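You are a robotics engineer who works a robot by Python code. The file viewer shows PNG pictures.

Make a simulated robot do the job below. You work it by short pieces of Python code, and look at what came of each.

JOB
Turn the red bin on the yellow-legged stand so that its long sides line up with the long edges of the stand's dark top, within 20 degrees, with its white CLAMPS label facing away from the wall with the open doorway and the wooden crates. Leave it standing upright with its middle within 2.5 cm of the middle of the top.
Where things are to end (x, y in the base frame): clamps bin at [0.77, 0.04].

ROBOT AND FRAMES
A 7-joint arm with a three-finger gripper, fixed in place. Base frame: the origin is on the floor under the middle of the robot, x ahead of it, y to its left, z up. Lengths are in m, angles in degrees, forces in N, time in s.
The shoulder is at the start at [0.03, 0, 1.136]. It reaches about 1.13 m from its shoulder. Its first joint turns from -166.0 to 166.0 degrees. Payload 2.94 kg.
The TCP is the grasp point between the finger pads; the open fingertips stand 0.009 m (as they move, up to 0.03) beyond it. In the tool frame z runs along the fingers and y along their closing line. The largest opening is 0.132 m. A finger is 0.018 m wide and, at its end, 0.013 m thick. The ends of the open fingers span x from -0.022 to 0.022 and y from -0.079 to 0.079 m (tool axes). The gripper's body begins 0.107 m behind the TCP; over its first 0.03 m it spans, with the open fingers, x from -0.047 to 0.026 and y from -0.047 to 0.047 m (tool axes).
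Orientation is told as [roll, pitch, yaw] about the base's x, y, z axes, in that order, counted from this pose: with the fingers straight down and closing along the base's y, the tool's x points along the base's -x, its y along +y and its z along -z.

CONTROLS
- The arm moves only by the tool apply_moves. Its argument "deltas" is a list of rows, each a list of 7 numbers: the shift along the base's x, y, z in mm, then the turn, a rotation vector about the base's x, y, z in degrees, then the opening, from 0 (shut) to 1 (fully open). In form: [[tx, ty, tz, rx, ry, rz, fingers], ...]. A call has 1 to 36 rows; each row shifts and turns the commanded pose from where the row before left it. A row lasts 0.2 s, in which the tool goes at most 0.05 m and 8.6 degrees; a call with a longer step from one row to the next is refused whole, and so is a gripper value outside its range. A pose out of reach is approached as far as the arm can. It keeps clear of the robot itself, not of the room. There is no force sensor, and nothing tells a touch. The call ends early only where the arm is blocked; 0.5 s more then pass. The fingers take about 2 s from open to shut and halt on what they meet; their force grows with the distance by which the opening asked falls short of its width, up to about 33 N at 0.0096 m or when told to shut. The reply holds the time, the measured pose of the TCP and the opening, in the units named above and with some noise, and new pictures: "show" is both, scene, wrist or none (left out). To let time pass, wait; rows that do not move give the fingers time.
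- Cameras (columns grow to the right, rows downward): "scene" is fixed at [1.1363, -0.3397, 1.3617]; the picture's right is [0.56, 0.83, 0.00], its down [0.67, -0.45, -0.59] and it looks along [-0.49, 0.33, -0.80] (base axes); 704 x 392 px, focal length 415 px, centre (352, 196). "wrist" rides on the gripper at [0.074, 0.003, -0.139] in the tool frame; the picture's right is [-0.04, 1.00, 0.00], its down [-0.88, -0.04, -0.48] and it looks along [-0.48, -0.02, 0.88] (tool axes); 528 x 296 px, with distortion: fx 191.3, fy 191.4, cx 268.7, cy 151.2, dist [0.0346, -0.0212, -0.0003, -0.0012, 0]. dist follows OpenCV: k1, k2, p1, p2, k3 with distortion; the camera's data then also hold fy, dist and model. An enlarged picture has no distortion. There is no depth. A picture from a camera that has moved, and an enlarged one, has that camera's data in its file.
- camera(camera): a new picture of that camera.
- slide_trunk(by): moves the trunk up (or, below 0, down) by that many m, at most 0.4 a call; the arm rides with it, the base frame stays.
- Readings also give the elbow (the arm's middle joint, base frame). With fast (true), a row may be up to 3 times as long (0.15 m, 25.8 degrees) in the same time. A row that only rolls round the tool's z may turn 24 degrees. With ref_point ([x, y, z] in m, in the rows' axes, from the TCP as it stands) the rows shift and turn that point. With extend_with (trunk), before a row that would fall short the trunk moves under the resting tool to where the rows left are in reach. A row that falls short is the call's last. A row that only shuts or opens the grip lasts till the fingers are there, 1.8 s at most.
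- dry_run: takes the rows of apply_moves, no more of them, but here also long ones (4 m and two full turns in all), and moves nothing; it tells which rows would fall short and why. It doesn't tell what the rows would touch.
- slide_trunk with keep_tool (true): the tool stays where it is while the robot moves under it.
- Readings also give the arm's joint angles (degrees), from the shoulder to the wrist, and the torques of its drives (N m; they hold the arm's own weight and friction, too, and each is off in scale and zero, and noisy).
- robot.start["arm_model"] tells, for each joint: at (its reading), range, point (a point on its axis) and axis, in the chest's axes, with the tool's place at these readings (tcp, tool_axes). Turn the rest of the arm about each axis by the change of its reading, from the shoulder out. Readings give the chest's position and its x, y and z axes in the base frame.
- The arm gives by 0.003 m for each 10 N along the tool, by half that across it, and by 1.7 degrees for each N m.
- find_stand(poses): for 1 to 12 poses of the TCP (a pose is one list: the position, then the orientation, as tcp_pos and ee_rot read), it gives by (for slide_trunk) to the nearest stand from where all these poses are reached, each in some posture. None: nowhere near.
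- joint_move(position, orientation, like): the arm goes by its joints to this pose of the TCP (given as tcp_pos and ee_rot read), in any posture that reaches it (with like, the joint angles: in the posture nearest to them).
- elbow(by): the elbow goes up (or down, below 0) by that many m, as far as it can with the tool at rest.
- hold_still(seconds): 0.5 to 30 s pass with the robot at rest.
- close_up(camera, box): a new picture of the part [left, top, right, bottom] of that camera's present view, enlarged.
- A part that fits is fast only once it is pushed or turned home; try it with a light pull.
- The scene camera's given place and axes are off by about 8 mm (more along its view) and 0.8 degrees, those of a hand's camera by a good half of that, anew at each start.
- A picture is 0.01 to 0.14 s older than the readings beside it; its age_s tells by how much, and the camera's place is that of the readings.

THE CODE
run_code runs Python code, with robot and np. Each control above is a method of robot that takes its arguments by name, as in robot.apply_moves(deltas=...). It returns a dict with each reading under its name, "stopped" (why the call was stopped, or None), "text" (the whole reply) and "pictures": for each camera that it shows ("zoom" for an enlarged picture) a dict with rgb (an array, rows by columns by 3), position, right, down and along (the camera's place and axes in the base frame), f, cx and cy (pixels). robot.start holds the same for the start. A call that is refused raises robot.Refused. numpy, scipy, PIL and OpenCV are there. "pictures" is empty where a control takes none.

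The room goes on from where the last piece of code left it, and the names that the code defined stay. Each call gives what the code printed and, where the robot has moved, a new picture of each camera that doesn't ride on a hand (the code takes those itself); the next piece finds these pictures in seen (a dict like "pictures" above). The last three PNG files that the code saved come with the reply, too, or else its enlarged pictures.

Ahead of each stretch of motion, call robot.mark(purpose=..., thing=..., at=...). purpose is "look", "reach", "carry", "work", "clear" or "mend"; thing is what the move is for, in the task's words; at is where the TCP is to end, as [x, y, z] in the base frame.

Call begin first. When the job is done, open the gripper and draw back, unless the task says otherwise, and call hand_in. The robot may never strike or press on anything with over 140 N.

Request:
begin()

```text
The code runs in /workdir/runs/start0.
clock: 0.0
tcp_pos: [0.4623, 0.2262, 0.802]
ee_rot: [-0.1, 0.2, -0.1]
gripper_width: 0.1322
joint angles: [-27.7, 14.2, 46.2, 94.5, 0.0, 25.0, 27.6]
joint torques: [-0.23, -15.52, -17.5, -5.77, -0.3, -0.38, -0.24]
elbow: [0.2675, 0.1253, 1.4293]
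trunk travel left (down, up): [-0.2, 0.34]
chest position: [0.0049, 0.0026, 1.1352]
chest axes: [[1.0, -0.0002, -0.004], [0.0002, 1.0, -0.0027], [0.004, 0.0027, 1.0]]
at 0 s; pictures: scene
```

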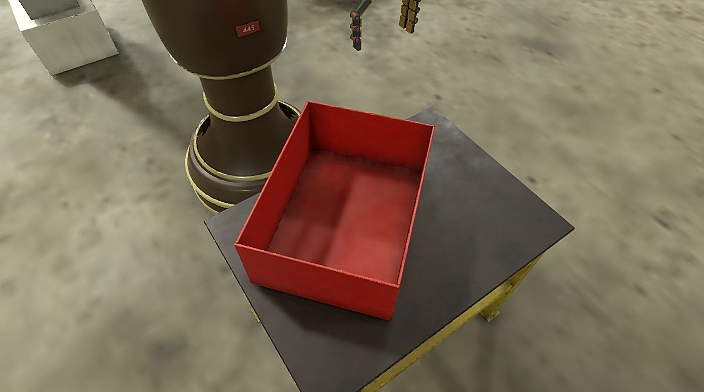

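```python
import numpy as np, json
from PIL import Image
s=robot.start
for k,v in s.items():
    if k!='pictures': print(k, v)
print(s['pictures'].keys())
for k,p in s['pictures'].items():
    print(k,{a:b for a,b in p.items() if a!='rgb'})
w=robot.camera(camera='wrist')
print(w['text'])
p=w['pictures']['wrist']
print({a:b for a,b in p.items() if a!='rgb'})
Image.fromarray(p['rgb']).resize((1056*3//2,592*3//2),Image.LANCZOS).save('w0.png')
sc=robot.camera(camera='scene')['pictures']['scene']
Image.fromarray(sc['rgb']).resize((1408,784),Image.LANCZOS).save('s0.png')
```

```text
stopped None
text clock: 0.0
tcp_pos: [0.4623, 0.2262, 0.802]
ee_rot: [-0.1, 0.2, -0.1]
gripper_width: 0.1322
joint angles: [-27.7, 14.2, 46.2, 94.5, 0.0, 25.0, 27.6]
joint torques: [-0.23, -15.52, -17.5, -5.77, -0.3, -0.38, -0.24]
elbow: [0.2675, 0.1253, 1.4293]
trunk travel left (down, up): [-0.2, 0.34]
chest position: [0.0049, 0.0026, 1.1352]
chest axes: [[1.0, -0.0002, -0.004], [0.0002, 1.0, -0.0027], [0.004, 0.0027, 1.0]]
clock 0.0
tcp_pos [0.4623, 0.2262, 0.802]
ee_rot [-0.1, 0.2, -0.1]
gripper_width 0.1322
joint angles [-27.7, 14.2, 46.2, 94.5, 0.0, 25.0, 27.6]
joint torques [-0.23, -15.52, -17.5, -5.77, -0.3, -0.38, -0.24]
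elbow [0.2675, 0.1253, 1.4293]
trunk travel left (down, up) [-0.2, 0.34]
chest position [0.0049, 0.0026, 1.1352]
chest axes [[1.0, -0.0002, -0.004], [0.0002, 1.0, -0.0027], [0.004, 0.0027, 1.0]]
arm_model {'at': [-27.65, 14.16, 46.19, 94.45, 0.02, 24.99, 27.64], 'range': [[-164.0, 164.0], [-84.0, 118.0], [-26.0, 95.0], [2.0, 147.0], [-164.0, 164.0], [-115.0, 115.0], [-172.0, 172.0]], 'point': [[0.0262, -0.0026, -0.1768], [0.0255, -0.0031, 0.0012], [0.0731, 0.0217, 0.2182], [0.2631, 0.1212, 0.2937], [0.3466, 0.165, 0.1923], [0.4535, 0.2212, -0.0611], [0.454, 0.2215, -0.1311]], 'axis': [[0.004, 0.0027, -1.0], [-0.4641, 0.8858, 0.0006], [-0.4641, 0.8858, 0.0006], [-0.4641, 0.8858, 0.0006], [0.3806, 0.2, -0.9028], [-0.4639, 0.8859, 0.0007], [0.007, 0.0044, -1.0]], 'slides': [False, False, False, False, False, False, False], 'tcp': [0.4554, 0.2224, -0.3291], 'tool_axes': [[-1.0, 0.0002, -0.007], [0.0001, 1.0, 0.0044], [0.007, 0.0044, -1.0]]}
dict_keys(['scene', 'wrist'])
scene {'position': array([ 1.1363, -0.3397,  1.3617]), 'right': array([0.5628, 0.8266, 0.    ]), 'down': array([ 0.665 , -0.4528, -0.5939]), 'along': array([-0.4909,  0.3342, -0.8045]), 'f': 414.6, 'cx': 352.0, 'cy': 196.0, 'age_s': 0.062}
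wrist {'position': array([0.3879, 0.2297, 0.9392]), 'right': array([ 4.38e-02,  9.99e-01, -5.00e-04]), 'down': array([ 0.8798, -0.0384,  0.4737]), 'along': array([ 0.4733, -0.0212, -0.8807]), 'f': 191.3, 'cx': 268.7, 'cy': 151.2, 'fy': 191.4, 'dist': array([ 0.0346, -0.0212, -0.0003, -0.0012,  0.    ]), 'model': 'radial', 'age_s': 0.041}
taken
{'position': array([0.3879, 0.2297, 0.9392]), 'right': array([ 4.38e-02,  9.99e-01, -5.00e-04]), 'down': array([ 0.8798, -0.0384,  0.4737]), 'along': array([ 0.4733, -0.0212, -0.8807]), 'f': 191.3, 'cx': 268.7, 'cy': 151.2, 'fy': 191.4, 'dist': array([ 0.0346, -0.0212, -0.0003, -0.0012,  0.    ]), 'model': 'radial', 'age_s': 0.041}
at 0 s; pictures: w0.png, s0.png
```

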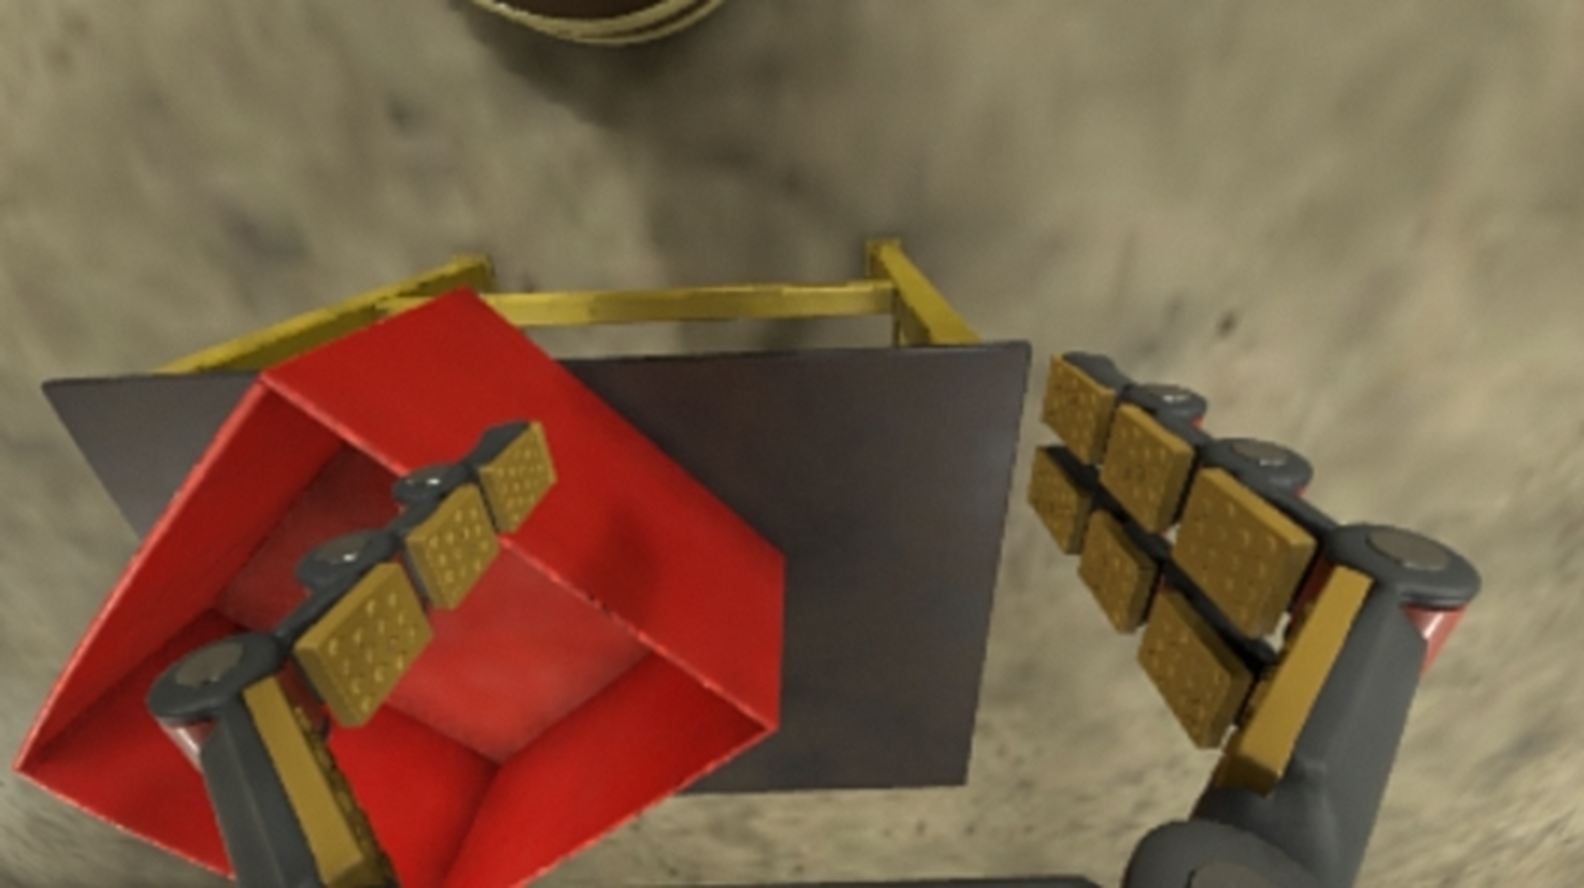

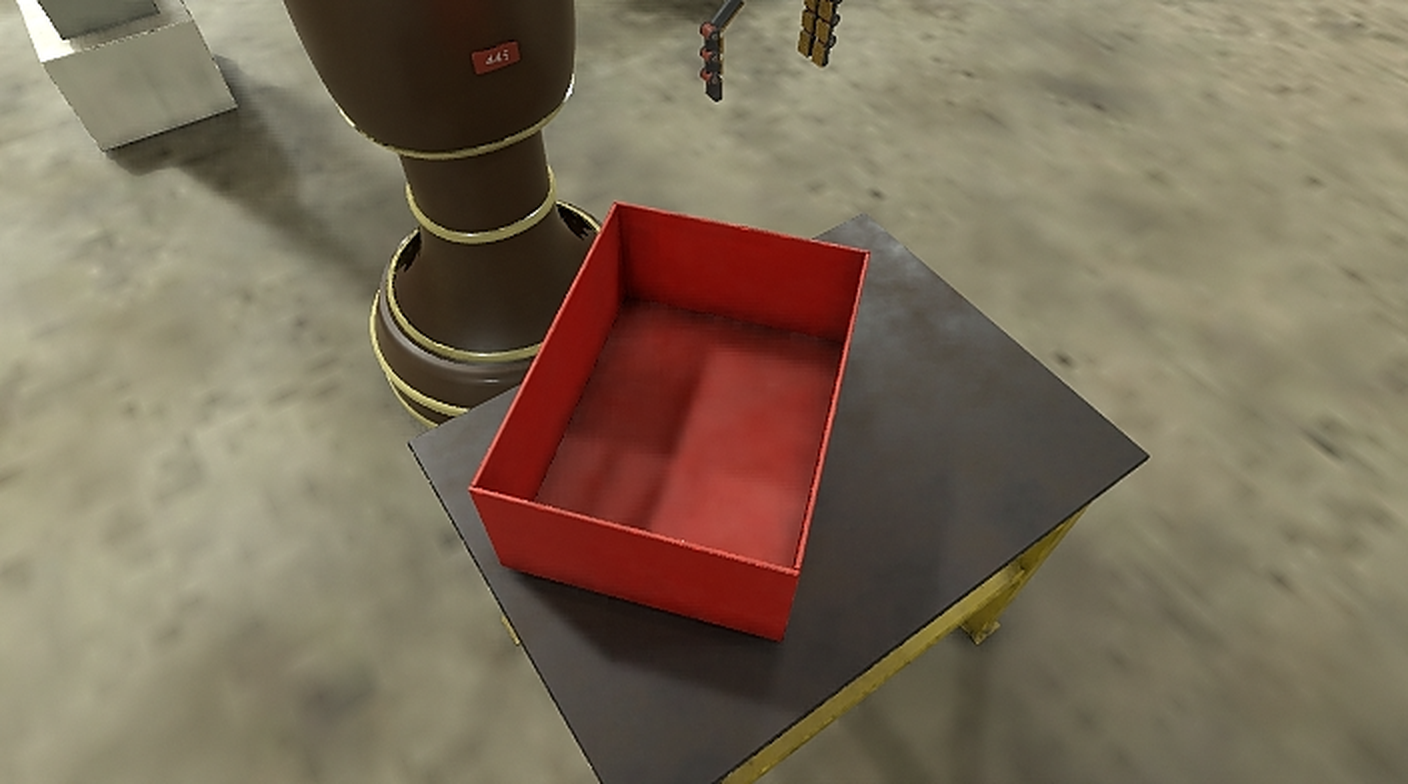

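```python
z1=robot.close_up(camera='scene',box=[190,80,450,340])
Z1=z1['pictures']['zoom']; print({a:b for a,b in Z1.items() if a!='rgb'},Z1['rgb'].shape)
Image.fromarray(Z1['rgb']).save('z1.png')
z2=robot.close_up(camera='wrist',box=[0,60,360,296])
Z2=z2['pictures']['zoom']; print({a:b for a,b in Z2.items() if a!='rgb'},Z2['rgb'].shape)
Image.fromarray(Z2['rgb']).save('z2.png')
z3=robot.close_up(camera='scene',box=[0,0,352,196])
Z3=z3['pictures']['zoom']
Image.fromarray(Z3['rgb']).save('z3.png')
```

```text
{'position': array([ 1.1363, -0.3397,  1.3617]), 'right': array([0.5628, 0.8266, 0.    ]), 'down': array([ 0.665 , -0.4528, -0.5939]), 'along': array([-0.4909,  0.3342, -0.8045]), 'f': 625.1, 'cx': 400.2, 'cy': 174.9, 'age_s': 0.062} (392, 704, 3)
{'position': array([0.3879, 0.2297, 0.9392]), 'right': array([ 4.38e-02,  9.99e-01, -5.00e-04]), 'down': array([ 0.8798, -0.0384,  0.4737]), 'along': array([ 0.4733, -0.0212, -0.8807]), 'f': 224.0, 'cx': 382.9, 'cy': 109.8, 'age_s': 0.041} (296, 528, 3)
at 0 s; pictures: z1.png, z2.png, z3.png
```

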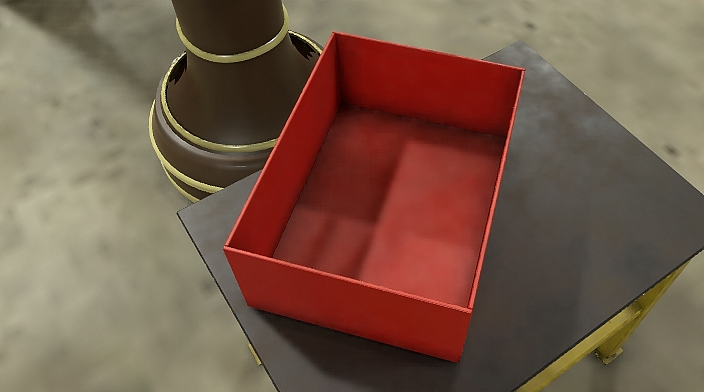

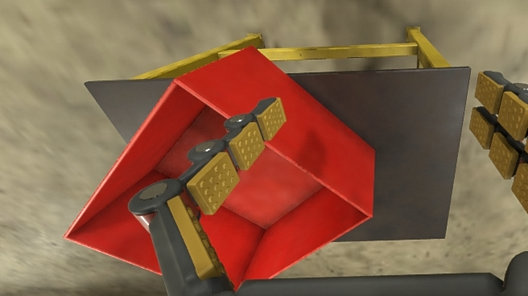

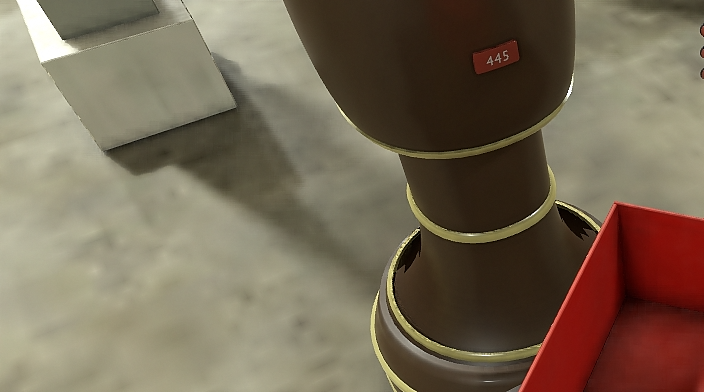

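```python
import cv2
def ray(p,u,v):
    if 'dist' in p:
        K=np.array([[p['f'],0,p['cx']],[0,p.get('fy',p['f']),p['cy']],[0,0,1]])
        x,y=cv2.undistortPoints(np.array([[[u,v]]],float),K,np.array(p['dist'],float))[0,0]
    else:
        x=(u-p['cx'])/p['f']; y=(v-p['cy'])/p['f']
    d=np.array(p['along'])+x*np.array(p['right'])+y*np.array(p['down'])
    return np.array(p['position']),d/np.linalg.norm(d)
def tri(rays):
    A=np.zeros((3,3));b=np.zeros(3)
    for o,d in rays:
        M=np.eye(3)-np.outer(d,d);A+=M;b+=M@o
    X=np.linalg.solve(A,b)
    return X,[np.linalg.norm(np.cross(X-o,d)) for o,d in rays]
def onz(p,u,v,z):
    o,d=ray(p,u,v); return o+d*(z-o[2])/d[2]
def proj(p,X):
    X=np.asarray(X,float)-p['position']
    c=np.array([X@p['right'],X@p['down'],X@p['along']])
    if 'dist' in p:
        K=np.array([[p['f'],0,p['cx']],[0,p.get('fy',p['f']),p['cy']],[0,0,1]])
        return cv2.projectPoints(c[None],np.zeros(3),np.zeros(3),K,np.array(p['dist'],float))[0][0,0]
    return np.array([p['cx']+p['f']*c[0]/c[2],p['cy']+p['f']*c[1]/c[2]])
np.set_printoptions(precision=4,suppress=True)
W0=p;S0=sc
pts={'A':((615,203),(264,375)),'B':((869,252),(778,730)),'D':((470,488),(15,768)),'T1':((862,213),(1030,342)),'T2':((1150,456),(966,785)),'T4':((408,443),(43,384))}
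for k,(a,b) in pts.items():
    print(k,*tri([ray(S0,a[0]/2,a[1]/2),ray(W0,b[0]/3,b[1]/3)]))
```

```text
A [ 0.4605 -0.0002  0.7137] [np.float64(0.004472145488364361), np.float64(0.004472145488364323)]
B [0.6865 0.1949 0.7159] [np.float64(0.006207663725555717), np.float64(0.006207663725555765)]
D [ 0.7164 -0.3026  0.7181] [np.float64(0.002302639392310214), np.float64(0.002302639392310018)]
T1 [0.5099 0.3694 0.5579] [np.float64(0.007094251991506708), np.float64(0.0070942519915066825)]
T2 [1.0068 0.3725 0.554 ] [np.float64(0.004378991953215461), np.float64(0.004378991953215556)]
T4 [ 0.5136 -0.3275  0.5535] [np.float64(0.002581957554396149), np.float64(0.002581957554396267)]
at 0 s; pictures: none, as the robot has not moved
```

```python
from scipy.spatial.transform import Rotation as Rot, Slerp
R0=np.diag([-1.,1,-1])
def E(r): return Rot.from_euler('xyz',r,degrees=True)
cmd={'p':np.array(s['tcp_pos'],float),'R':E(s['ee_rot']),'g':1.0}
def rows_from(poses,start=None):
    c=start or cmd
    p,R=c['p'].copy(),c['R']; rows=[]
    for q,Q,g in poses:
        rows.append([*((q-p)*1000),*(Q*R.inv()).as_rotvec(degrees=True),float(g)])
        p,R=q,Q
    return [[float(x) for x in r] for r in rows]
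def ease(n,a=0.25):
    t=(np.arange(n)+0.5)/n
    v=np.minimum(1,np.minimum(t,1-t)/a)
    return np.cumsum(v)/v.sum()
def seg(p1,R1,g1,n,ctrl=None,c=None,a=0.25):
    c=c or cmd
    sl=Slerp([0,1],Rot.concatenate([c['R'],R1])); out=[]
    p1=np.array(p1,float)
    for t in ease(n,a):
        t=min(t,1.0)
        if ctrl is None: q=c['p']+(p1-c['p'])*t
        else: q=(1-t)**2*c['p']+2*t*(1-t)*np.array(ctrl)+t*t*p1
        out.append((q,sl(t),c['g']+(g1-c['g'])*t))
    return out
def chk(rows):
    r=np.array(rows);print(len(r),'max mm',np.linalg.norm(r[:,:3],axis=1).max(),'max deg',np.linalg.norm(r[:,3:6],axis=1).max())
def go(poses,show=None):
    rows=rows_from(poses);chk(rows)
    r=robot.apply_moves(deltas=rows,**({'show':show} if show else {}))
    cmd.update(p=poses[-1][0].copy(),R=poses[-1][1],g=poses[-1][2])
    print(r['stopped'],r['text']);return r
look=seg([0.83,0.29,0.88],E([0,-40,-18]),1.0,12)
rows=rows_from(look);chk(rows)
print(robot.dry_run(deltas=rows)['text'])
Rt=E([0,-40,-18]).as_matrix()@R0
cam=dict(W0);cam['position']=np.array([0.83,0.29,0.88])+Rt@[0.074,0.003,-0.139]
for k,v in {'right':[-0.04,1,0],'down':[-0.88,-0.04,-0.48],'along':[-0.48,-0.02,0.88]}.items(): cam[k]=Rt@v
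print(cam['position'])
for X in ([0.814,0.044,0.635],[0.6865,0.195,0.716],[0.942,-0.108,0.555],[5,0,1],[5,2,1],[5,-2,1],[5,0,0]): print(X,proj(cam,X))
```

```text
12 max mm 42.362009826532265 max deg 4.871106059565171
every row is in reach
[0.692  0.338  0.9389]
[0.814, 0.044, 0.635] [115.4647  26.3738]
[0.6865, 0.195, 0.716] [ 81.6102 -95.6997]
[0.942, -0.108, 0.555] [133.8114  70.2788]
[5, 0, 1] [325.2238 228.279 ]
[5, 2, 1] [447.5875 225.2748]
[5, -2, 1] [236.8283 230.6671]
[5, 0, 0] [319.0162 179.182 ]
at 0 s; pictures: scene
```

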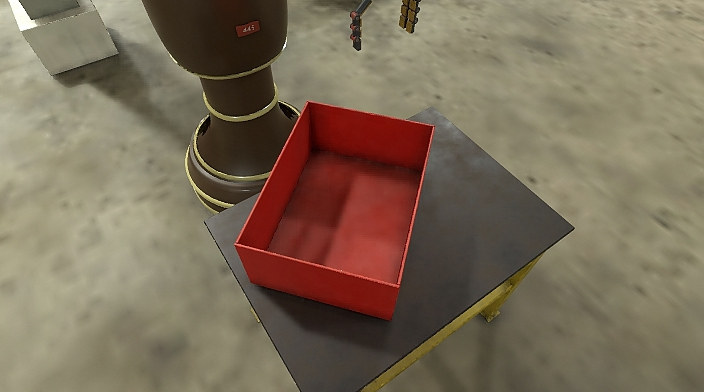

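```python
tgt=[0.83,0.29,0.87]
robot.mark(purpose='look',thing='the CLAMPS label and the wall with the open doorway',at=tgt)
r=go(seg(tgt,E([0,-38,-24]),1.0,12))
W1=robot.camera(camera='wrist')['pictures']['wrist']
Image.fromarray(W1['rgb'][::-1,::-1]).resize((1584,888),Image.LANCZOS).save('w1.png')
```

```text
12 max mm 42.148726969923935 max deg 4.9783540442854415
None clock: 3.7
tcp_pos: [0.8286, 0.2888, 0.8703]
ee_rot: [0.0, -38.0, -23.6]
gripper_width: 0.1322
joint angles: [-28.7, 41.2, 39.2, 46.1, -50.3, 39.3, 88.7]
joint torques: [-0.13, -25.45, -23.04, -10.16, -1.2, -0.41, -0.26]
elbow: [0.3606, 0.1781, 1.3004]
joints allow a turn about the tool's z of: [90.0, -260.0]
trunk travel left (down, up): [-0.2, 0.34]
chest position: [0.0063, 0.0045, 1.1348]
chest axes: [[1.0, 0.0, -0.0059], [0.0, 1.0, -0.0036], [0.0059, 0.0036, 1.0]]
at 4 s; pictures: scene, w1.png
```

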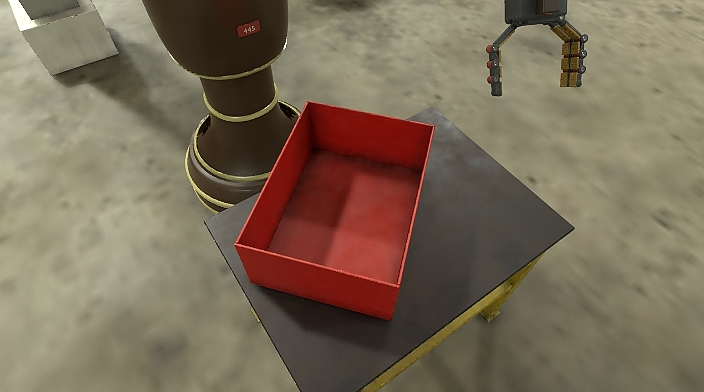

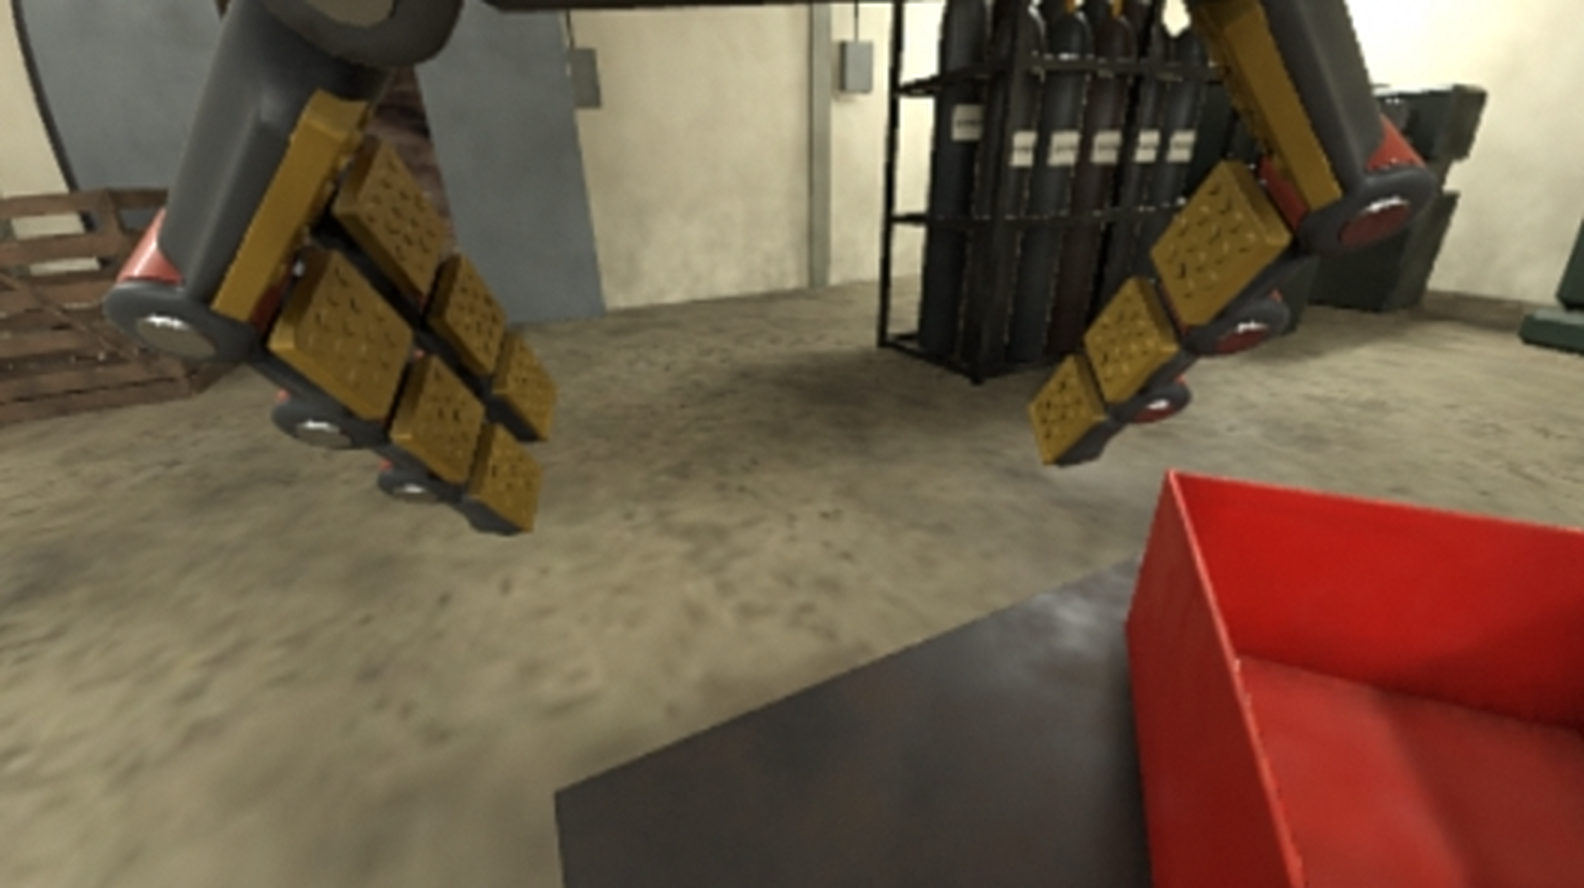

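```python
def zoom(camn,box,name,flip=False,sc=2):
    Z=robot.close_up(camera=camn,box=box)['pictures']['zoom']
    im=Z['rgb'][::-1,::-1] if flip else Z['rgb']
    Image.fromarray(im).resize((im.shape[1]*sc,im.shape[0]*sc),Image.LANCZOS).save(name)
    return Z
Za=zoom('wrist',[290,150,528,296],'za.png',True)
Zb=zoom('wrist',[0,0,260,150],'zb.png',True)
for u,v in [(605,316),(812,287),(515,323),(0,425),(200,395),(1430,305),(1520,328)]:
    print(onz(W1,527-u/3+1/3,295-v/3+1/3,0))
```

```text
[ 5.3267 -0.362   0.    ]
[ 5.5731 -2.3409  0.    ]
[5.4379 0.2806 0.    ]
[ 4.487   2.5986 -0.    ]
[4.4977 1.8202 0.    ]
[ 2.4168 -5.5422  0.    ]
[ 1.8673 -5.1954  0.    ]
at 4 s; pictures: za.png, zb.png
```

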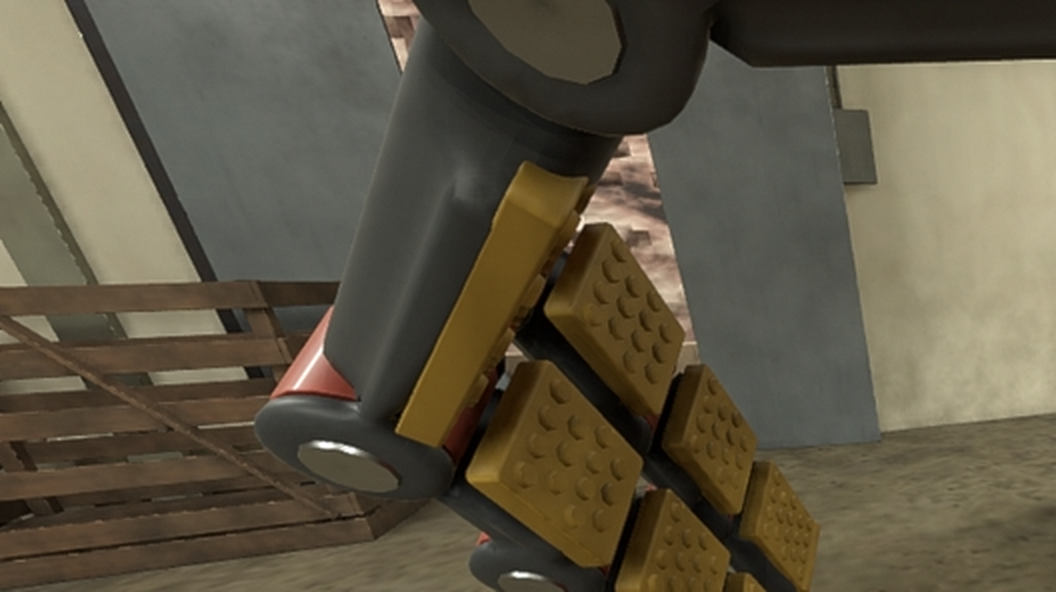

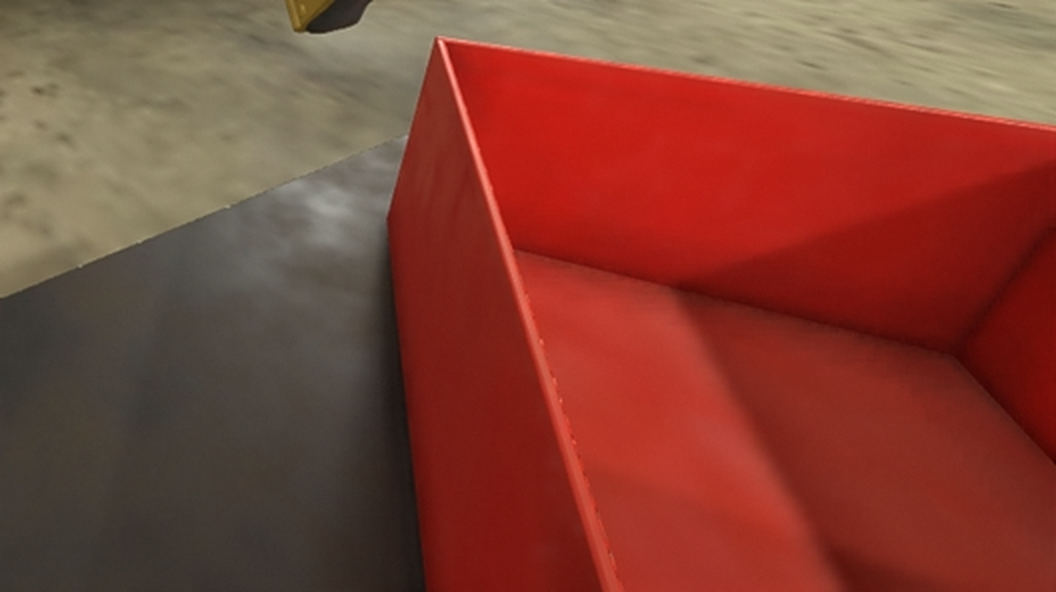

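```python
from PIL import ImageDraw
def tiles(items,name):
    # items: (label,pic,u,v,half)
    T=260; n=len(items); cols=min(n,5); rws=(n+cols-1)//cols
    out=Image.new('RGB',(cols*T,rws*T))
    for i,(lab,pic,u,v,h) in enumerate(items):
        k=T/(2*h)
        M=np.array([[1/k,0,u-(T/2)/k],[0,1/k,v-(T/2)/k]])
        im=cv2.warpAffine(pic['rgb'],M,(T,T),flags=cv2.INTER_CUBIC|cv2.WARP_INVERSE_MAP)
        im=Image.fromarray(im);d=ImageDraw.Draw(im)
        for a,b in [((130,110),(130,124)),((130,136),(130,150)),((110,130),(124,130)),((136,130),(150,130))]: d.line([a,b],fill=(0,255,255))
        d.text((3,3),f'{lab} {u:.1f},{v:.1f} k={k:.1f}',fill=(255,255,255))
        out.paste(im,((i%cols)*T,(i//cols)*T))
    out.save(name)
S1=robot.camera(camera='scene')['pictures']['scene']
obsS={'A':(307,101),'B':(434.5,125.5),'C':(399.3,286),'D':(234.5,244),'Cb':(390.7,319.7),'Db':(251,282.3),'T1':(431,106),'T2':(574.7,227.7),'T4':(203.7,221.3)}
obsW0={'A':(87.6,124.6),'B':(259.2,243),'D':(4.6,255.7),'Ab':(155.6,95.3),'Bb':(261.3,184.7),'T1':(343,113.6),'T2':(321.7,261.3),'T4':(14,127.6)}
f=lambda u,v:(527-(u-1)/3,295-(v-1)/3)
obsW1={'C':f(1171,470),'Cb':f(1127,627),'T2':f(555,793)}
tiles([(k,S1,*v,10) for k,v in obsS.items()],'t1.png')
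tiles([(k,W0,*v,10) for k,v in obsW0.items()]+[(k,W1,*v,10) for k,v in obsW1.items()],'t2.png')
```

```text
at 4 s; pictures: t1.png, t2.png
```

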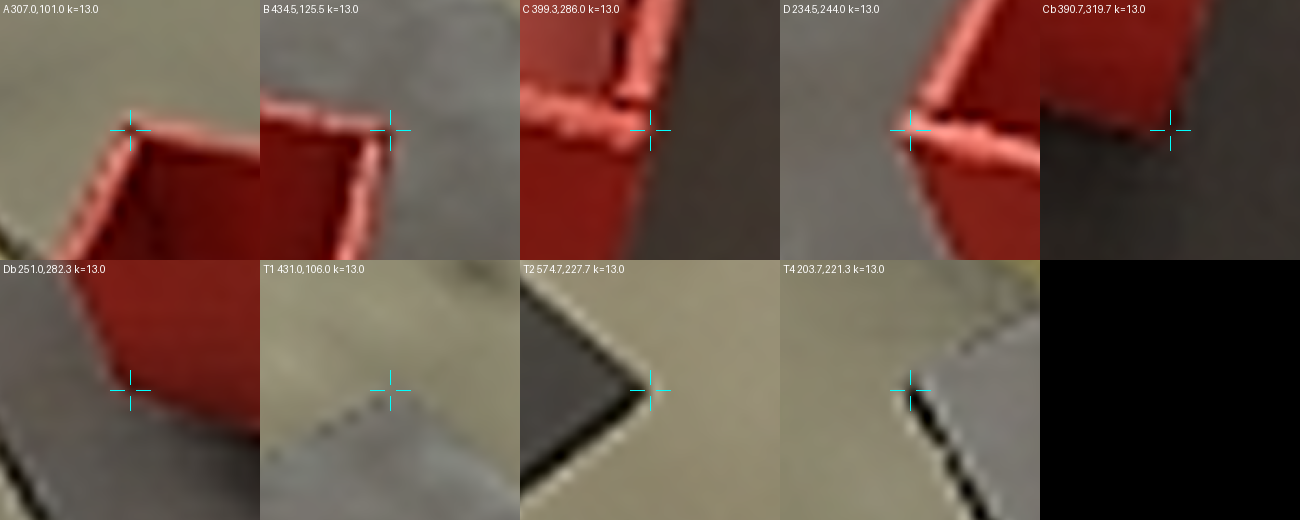

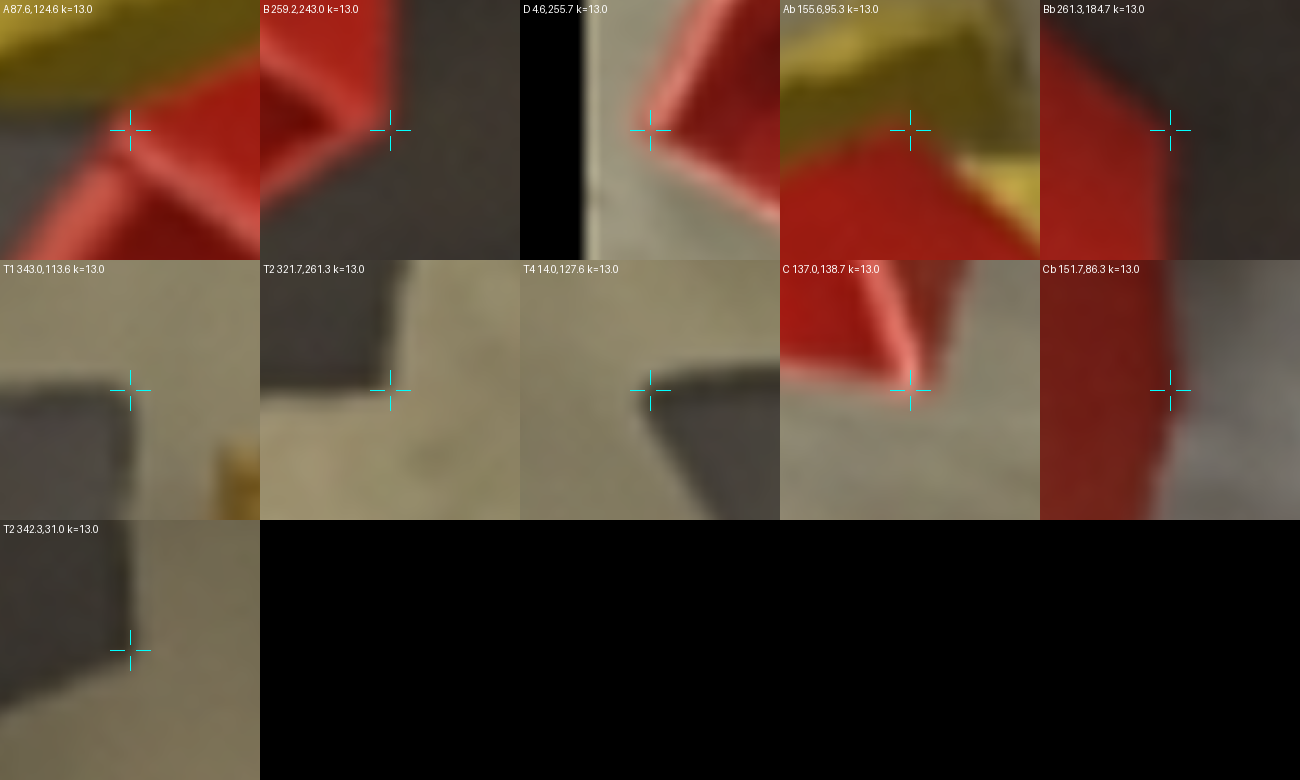

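```python
from scipy.optimize import least_squares
obsS={'A':(306.7,100.4),'B':(434.7,125.0),'C':(399.3,286.5),'D':(233.5,244),'Cb':(390.2,320.2),'Db':(250.5,282.3),'T1':(431,106.2),'T2':(574.9,227.5),'T4':(203.7,220.8)}
obsW0={'A':(87.3,123.8),'B':(258.8,242.8),'D':(3.6,256.0),'Ab':(155.6,94.8),'Bb':(261.5,184.7),'T1':(343.2,114.0),'T2':(321.7,261.5),'T4':(13.3,127.9)}
obsW1={'C':(137.8,139.5),'Cb':(152.6,86.8),'T2':(342.6,31.5)}
def adj(pic,e):
    q=dict(pic);B=np.array([pic['right'],pic['down'],pic['along']]).T
    q['position']=pic['position']+B@e[:3]
    B2=B@Rot.from_rotvec(e[3:],degrees=True).as_matrix()
    q['right'],q['down'],q['along']=B2.T
    return q
def binpts(bx,by,ba,L,Wd,H,z):
    n=np.array([np.cos(np.radians(ba)),np.sin(np.radians(ba)),0]);l=np.array([-n[1],n[0],0]);c=np.array([bx,by,z]);P={}
    for k,(i,j) in {'A':(-1,1),'B':(1,1),'C':(1,-1),'D':(-1,-1)}.items():
        P[k+'b']=c+i*n*Wd/2+j*l*L/2;P[k]=P[k+'b']+[0,0,H]
    return P
def tabpts(tx,ty,ta,TL,TW,z):
    n=np.array([np.cos(np.radians(ta)),np.sin(np.radians(ta)),0]);l=np.array([-n[1],n[0],0]);c=np.array([tx,ty,z])
    return {k:c+i*n*TW/2+j*l*TL/2 for k,(i,j) in {'T1':(-1,1),'T2':(1,1),'T3':(1,-1),'T4':(-1,-1)}.items()}
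def res(x,prior=False):
    P={**binpts(*x[:6],x[11]),**tabpts(*x[6:12])};r=[]
    for pic,ob,e,off in [(S1,obsS,x[12:18],0.5),(W0,obsW0,x[18:24],0.5),(W1,obsW1,x[18:24],0.5)]:
        q=adj(pic,e)
        for k,v in ob.items(): r+=list((proj(q,P[k])-np.array(v)-off)/0.6)
    r+=list(x[12:15]/[0.005,0.005,0.008])+list(x[15:18]/0.5)+list(x[18:21]/0.003)+list(x[21:24]/0.3)
    if prior: r+=[(x[6]-0.77)/0.003,(x[7]-0.04)/0.003]
    return np.array(r)
x0=np.r_[0.70,-0.054,40.3,0.4,0.3,0.16,0.76,0.03,0,0.7,0.5,0.555,np.zeros(12)]
for pr in (False,True):
    o=least_squares(res,x0,args=(pr,),x_scale='jac');X=o.x
    sd=np.sqrt(np.diag(np.linalg.inv(o.jac.T@o.jac)))
    print('bin',X[:6],'\ntab',X[6:12],'\ncam',X[12:],'\nsd',sd[:12],'\ncost',o.cost);print(np.round(o.fun,1))
```

```text
bin [ 0.7029 -0.0435 39.9483  0.3961  0.2976  0.1607] 
tab [0.7639 0.0363 0.1883 0.6933 0.4966 0.5539] 
cam [ 0.003  -0.002   0.0073  0.083   0.7087 -0.043   0.0009 -0.0014  0.0033
 -0.0247  0.4607 -0.0502] 
sd [0.0019 0.0025 0.179  0.0023 0.002  0.0015 0.0024 0.0026 0.1666 0.0046
 0.0032 0.0046] 
cost 6.260456929107848
[ 0.6 -0.1 -0.1  0.4 -0.8 -0.3  0.4 -0.3  0.5  0.5  0.1  0.5  0.3  0.
 -0.2 -0.6 -0.4 -0.1 -0.3  0.   0.2 -0.   0.1 -0.3  0.  -0.4 -0.3  0.1
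  0.2 -0.4  0.3  0.1  0.4  0.3  0.7  0.2 -0.3 -0.4 -0.4  0.6  0.6 -0.4
  0.9  0.2  1.4 -0.1  0.3 -0.5  1.1 -0.1  1.5 -0.2]
bin [ 0.7047 -0.0422 39.8519  0.3972  0.2984  0.1612] 
tab [0.7664 0.0381 0.1239 0.695  0.4984 0.5533] 
cam [ 0.0033 -0.0014  0.0048  0.0626  0.826   0.0185  0.0031 -0.0003  0.0034
 -0.0558  0.4745  0.0255] 
sd [0.0015 0.002  0.1625 0.0022 0.0019 0.0014 0.0019 0.002  0.1583 0.0044
 0.0031 0.0044] 
cost 7.880560644514059
[ 0.6 -0.2 -0.1  0.4 -0.7 -0.2  0.4 -0.2  0.4  0.5 -0.   0.5  0.2 -0.
 -0.1 -0.5 -0.3 -0.1 -0.2  0.1  0.2 -0.1 -0.2 -0.2  0.  -0.4 -0.4  0.1
  0.2 -0.3  0.2  0.   0.4  0.5  0.9 -0.1 -0.3 -0.6 -0.2  0.7  0.7 -0.3
  0.6  0.1  1.7  0.   1.  -0.1  1.1 -0.2  1.6  0.1 -1.2 -0.6]
at 4 s; pictures: none, as the robot has not moved
```

```python
bc=np.array([0.7045,-0.0425]);ba=39.9;tc=np.array([0.767,0.0385]);rim=0.7145;hw=0.147
nv=lambda a:np.array([np.cos(np.radians(a)),np.sin(np.radians(a))])
for sg in (1,-1):
    g0=bc+sg*hw*nv(ba);g1=tc+sg*hw*nv(0)
    poses=[(np.r_[g0,0.77],E([0,0,ba-90]),0.45),(np.r_[g0,0.672],E([0,0,ba-90]),0.45),(np.r_[g1,0.672],E([0,0,-90]),0.0)]
    print(sg,g0,g1,robot.dry_run(deltas=rows_from(poses))['text'])
```

```text
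1 [0.8173 0.0518] [0.914  0.0385] would fall short: row 3 (row 3: the arm is stretched; short by 0.038 m and 15.0 degrees; no clear posture reaches the last pose from here; it does with the tool turned by [0.0, -30.0, 0.0] degrees about the base axes; with extend_with the robot looks for a place from which the rows are in reach)
-1 [ 0.5917 -0.1368] [0.62   0.0385] every row is in reach
at 4 s; pictures: scene
```

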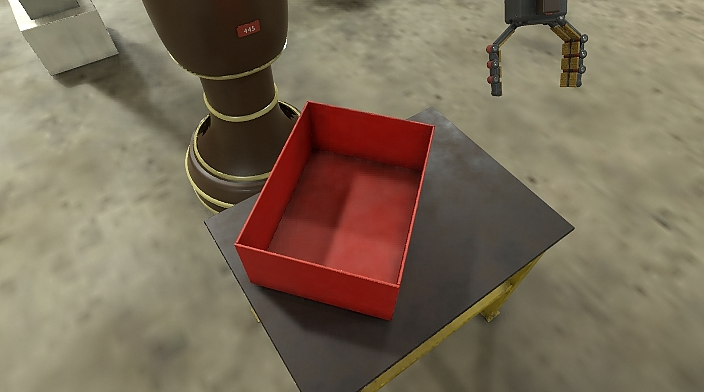

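```python
g0=bc-hw*nv(ba)
pre=np.r_[g0,0.77]
path=seg(pre,E([0,0,ba-90]),0.45,15,ctrl=[0.655,-0.025,0.86])
print(robot.dry_run(deltas=rows_from(path))['text'])
robot.mark(purpose='reach',thing='the red clamps bin',at=[float(g0[0]),float(g0[1]),0.672])
r=go(path)
W2=robot.camera(camera='wrist')['pictures']['wrist']
def overlay(pic,e,P,name,k=3,T=None):
    q=adj(pic,e);im=Image.fromarray(pic['rgb']).resize((pic['rgb'].shape[1]*k,pic['rgb'].shape[0]*k),Image.LANCZOS);d=ImageDraw.Draw(im)
    def line(a,b,col):
        L=[a+(b-a)*t for t in np.linspace(0,1,40)]
        for x in L:
            dd=x-q['position']
            if dd@q['along']/np.linalg.norm(dd)>0.5:
                u,v=proj(q,x)*k;d.ellipse([u-1,v-1,u+1,v+1],fill=col)
    for a,b in ['AB','BC','CD','DA']: line(P[a],P[b],(0,255,255))
    if T:
        for a,b in [('T1','T2'),('T2','T3'),('T3','T4'),('T4','T1')]: line(T[a],T[b],(0,255,0))
    im.save(name)
overlay(W2,X[18:24],binpts(*X[:6],X[11]),'w2.png',T=tabpts(*X[6:12]))
```

```text
every row is in reach
15 max mm 54.58388063299795 max deg 4.067345748290112
Traceback (most recent call last):
  File "code10", line 7, in <module>
    r=go(path)
  File "code4", line 31, in go
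    r=robot.apply_moves(deltas=rows,**({'show':show} if show else {}))
Refused: row 4 steps farther than a row can; nothing moved
at 4 s; pictures: scene
```

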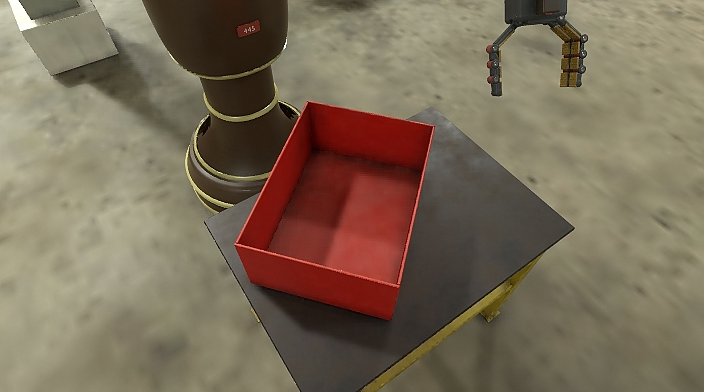

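```python
path=seg(pre,E([0,0,ba-90]),0.45,17,ctrl=[0.68,0.02,0.86])
robot.mark(purpose='reach',thing='the red clamps bin',at=[float(g0[0]),float(g0[1]),0.672])
r=go(path)
W2=robot.camera(camera='wrist')['pictures']['wrist']
def overlay(pic,e,P,name,k=3,T=None):
    q=adj(pic,e);im=Image.fromarray(pic['rgb']).resize((pic['rgb'].shape[1]*k,pic['rgb'].shape[0]*k),Image.LANCZOS);d=ImageDraw.Draw(im)
    def line(a,b,col):
        L=[a+(b-a)*t for t in np.linspace(0,1,40)]
        for x in L:
            dd=x-q['position']
            if dd@q['along']/np.linalg.norm(dd)>0.5:
                u,v=proj(q,x)*k;d.ellipse([u-1,v-1,u+1,v+1],fill=col)
    for a,b in ['AB','BC','CD','DA']: line(P[a],P[b],(0,255,255))
    if T:
        for a,b in [('T1','T2'),('T2','T3'),('T3','T4'),('T4','T1')]: line(T[a],T[b],(0,255,0))
    im.save(name)
overlay(W2,X[18:24],binpts(*X[:6],X[11]),'w2.png',T=tabpts(*X[6:12]))
```

```text
17 max mm 44.79439589524062 max deg 3.5900105483371667
None clock: 7.8
tcp_pos: [0.5901, -0.1379, 0.7697]
ee_rot: [0.3, -0.3, -50.0]
gripper_width: 0.0591
joint angles: [13.9, 26.3, 43.4, 79.5, 0.0, 30.1, 36.1]
joint torques: [-0.56, -19.34, -18.3, -6.59, -0.35, -0.41, -0.2]
elbow: [0.3442, -0.078, 1.3749]
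joints allow a turn about the tool's z of: [130.0, -200.0]
trunk travel left (down, up): [-0.2, 0.34]
chest position: [0.0063, -0.0004, 1.1347]
chest axes: [[1.0, -0.0001, -0.0051], [0.0001, 1.0, 0.0002], [0.0051, -0.0002, 1.0]]
at 8 s; pictures: scene, w2.png
```

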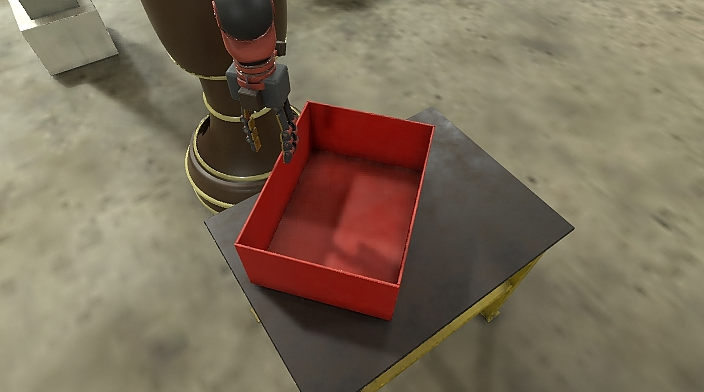

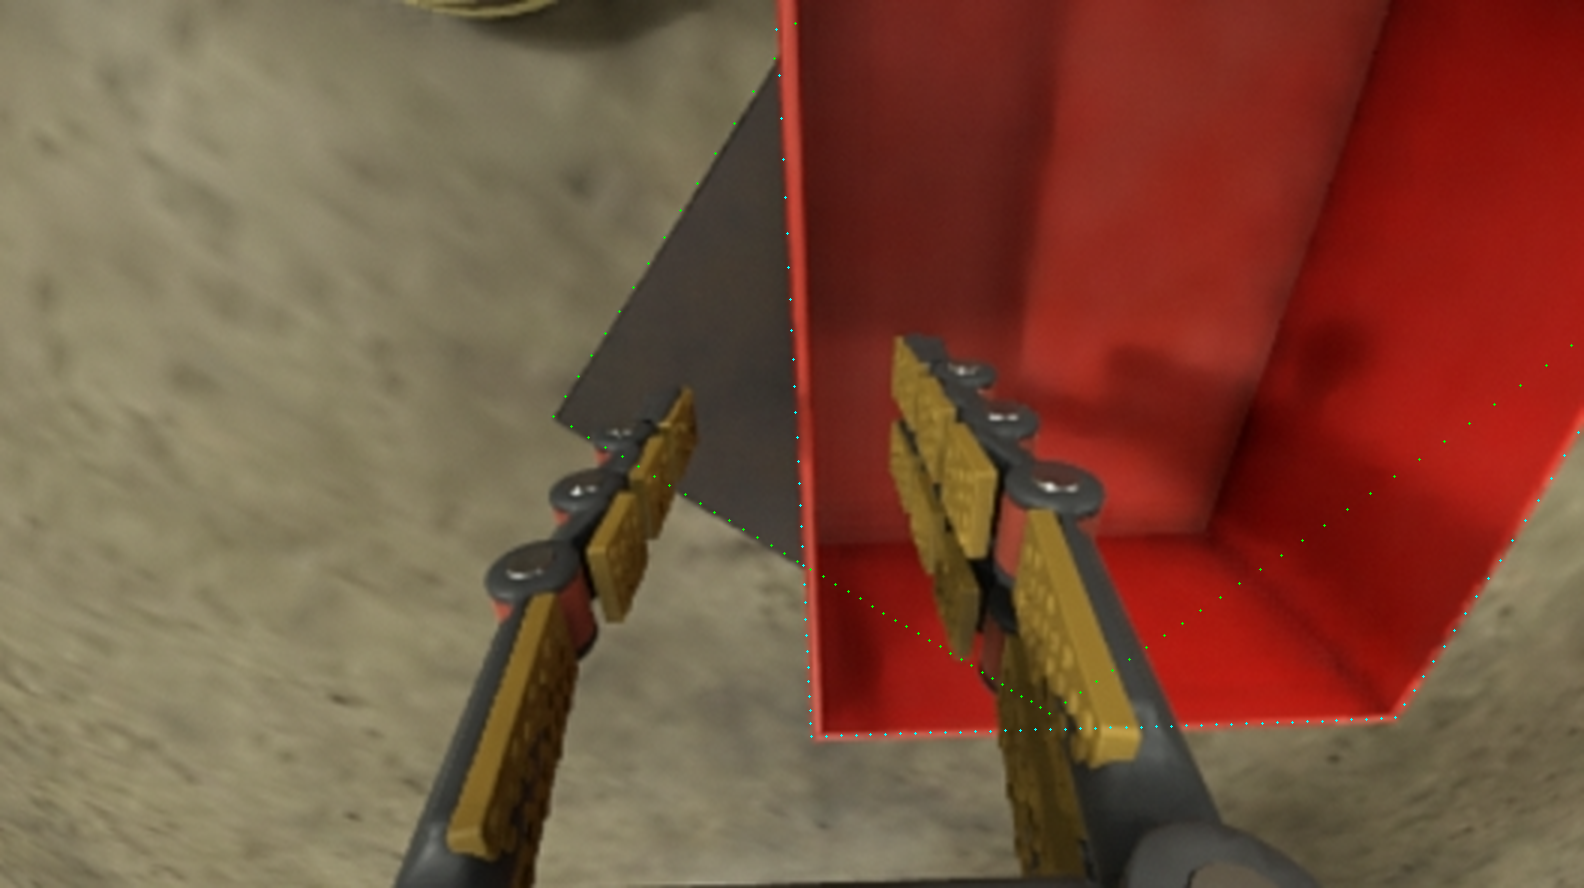

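```python
gp=np.r_[g0+0.001*nv(ba),0.68]
robot.mark(purpose='reach',thing='the red clamps bin',at=[float(v) for v in gp])
path=seg(gp,E([0,0,ba-90]),0.3,5,a=0.4)
path+=[(gp,E([0,0,ba-90]),0.0)]
r=go(path)
W3=robot.camera(camera='wrist')['pictures']['wrist']
overlay(W3,X[18:24],binpts(*X[:6],X[11]),'w3.png',T=tabpts(*X[6:12]))
S3=robot.camera(camera='scene')['pictures']['scene']
overlay(S3,X[12:18],binpts(*X[:6],X[11]),'s3.png',k=2,T=tabpts(*X[6:12]))
```

```text
6 max mm 30.001851794699373 max deg 4.108216463557042e-15
None clock: 10.5
tcp_pos: [0.5923, -0.1362, 0.6795]
ee_rot: [0.0, -0.2, -49.9]
gripper_width: 0.0048
joint angles: [13.7, 36.5, 45.0, 73.4, 0.0, 24.7, 36.3]
joint torques: [-0.49, -20.68, -16.73, -5.83, -0.45, -0.28, -0.29]
elbow: [0.3786, -0.0861, 1.3085]
joints allow a turn about the tool's z of: [130.0, -200.0]
trunk travel left (down, up): [-0.2, 0.34]
chest position: [0.0068, -0.0004, 1.1347]
chest axes: [[1.0, 0.0, -0.0055], [0.0, 1.0, 0.0002], [0.0055, -0.0002, 1.0]]
at 11 s; pictures: scene, w3.png, s3.png
```

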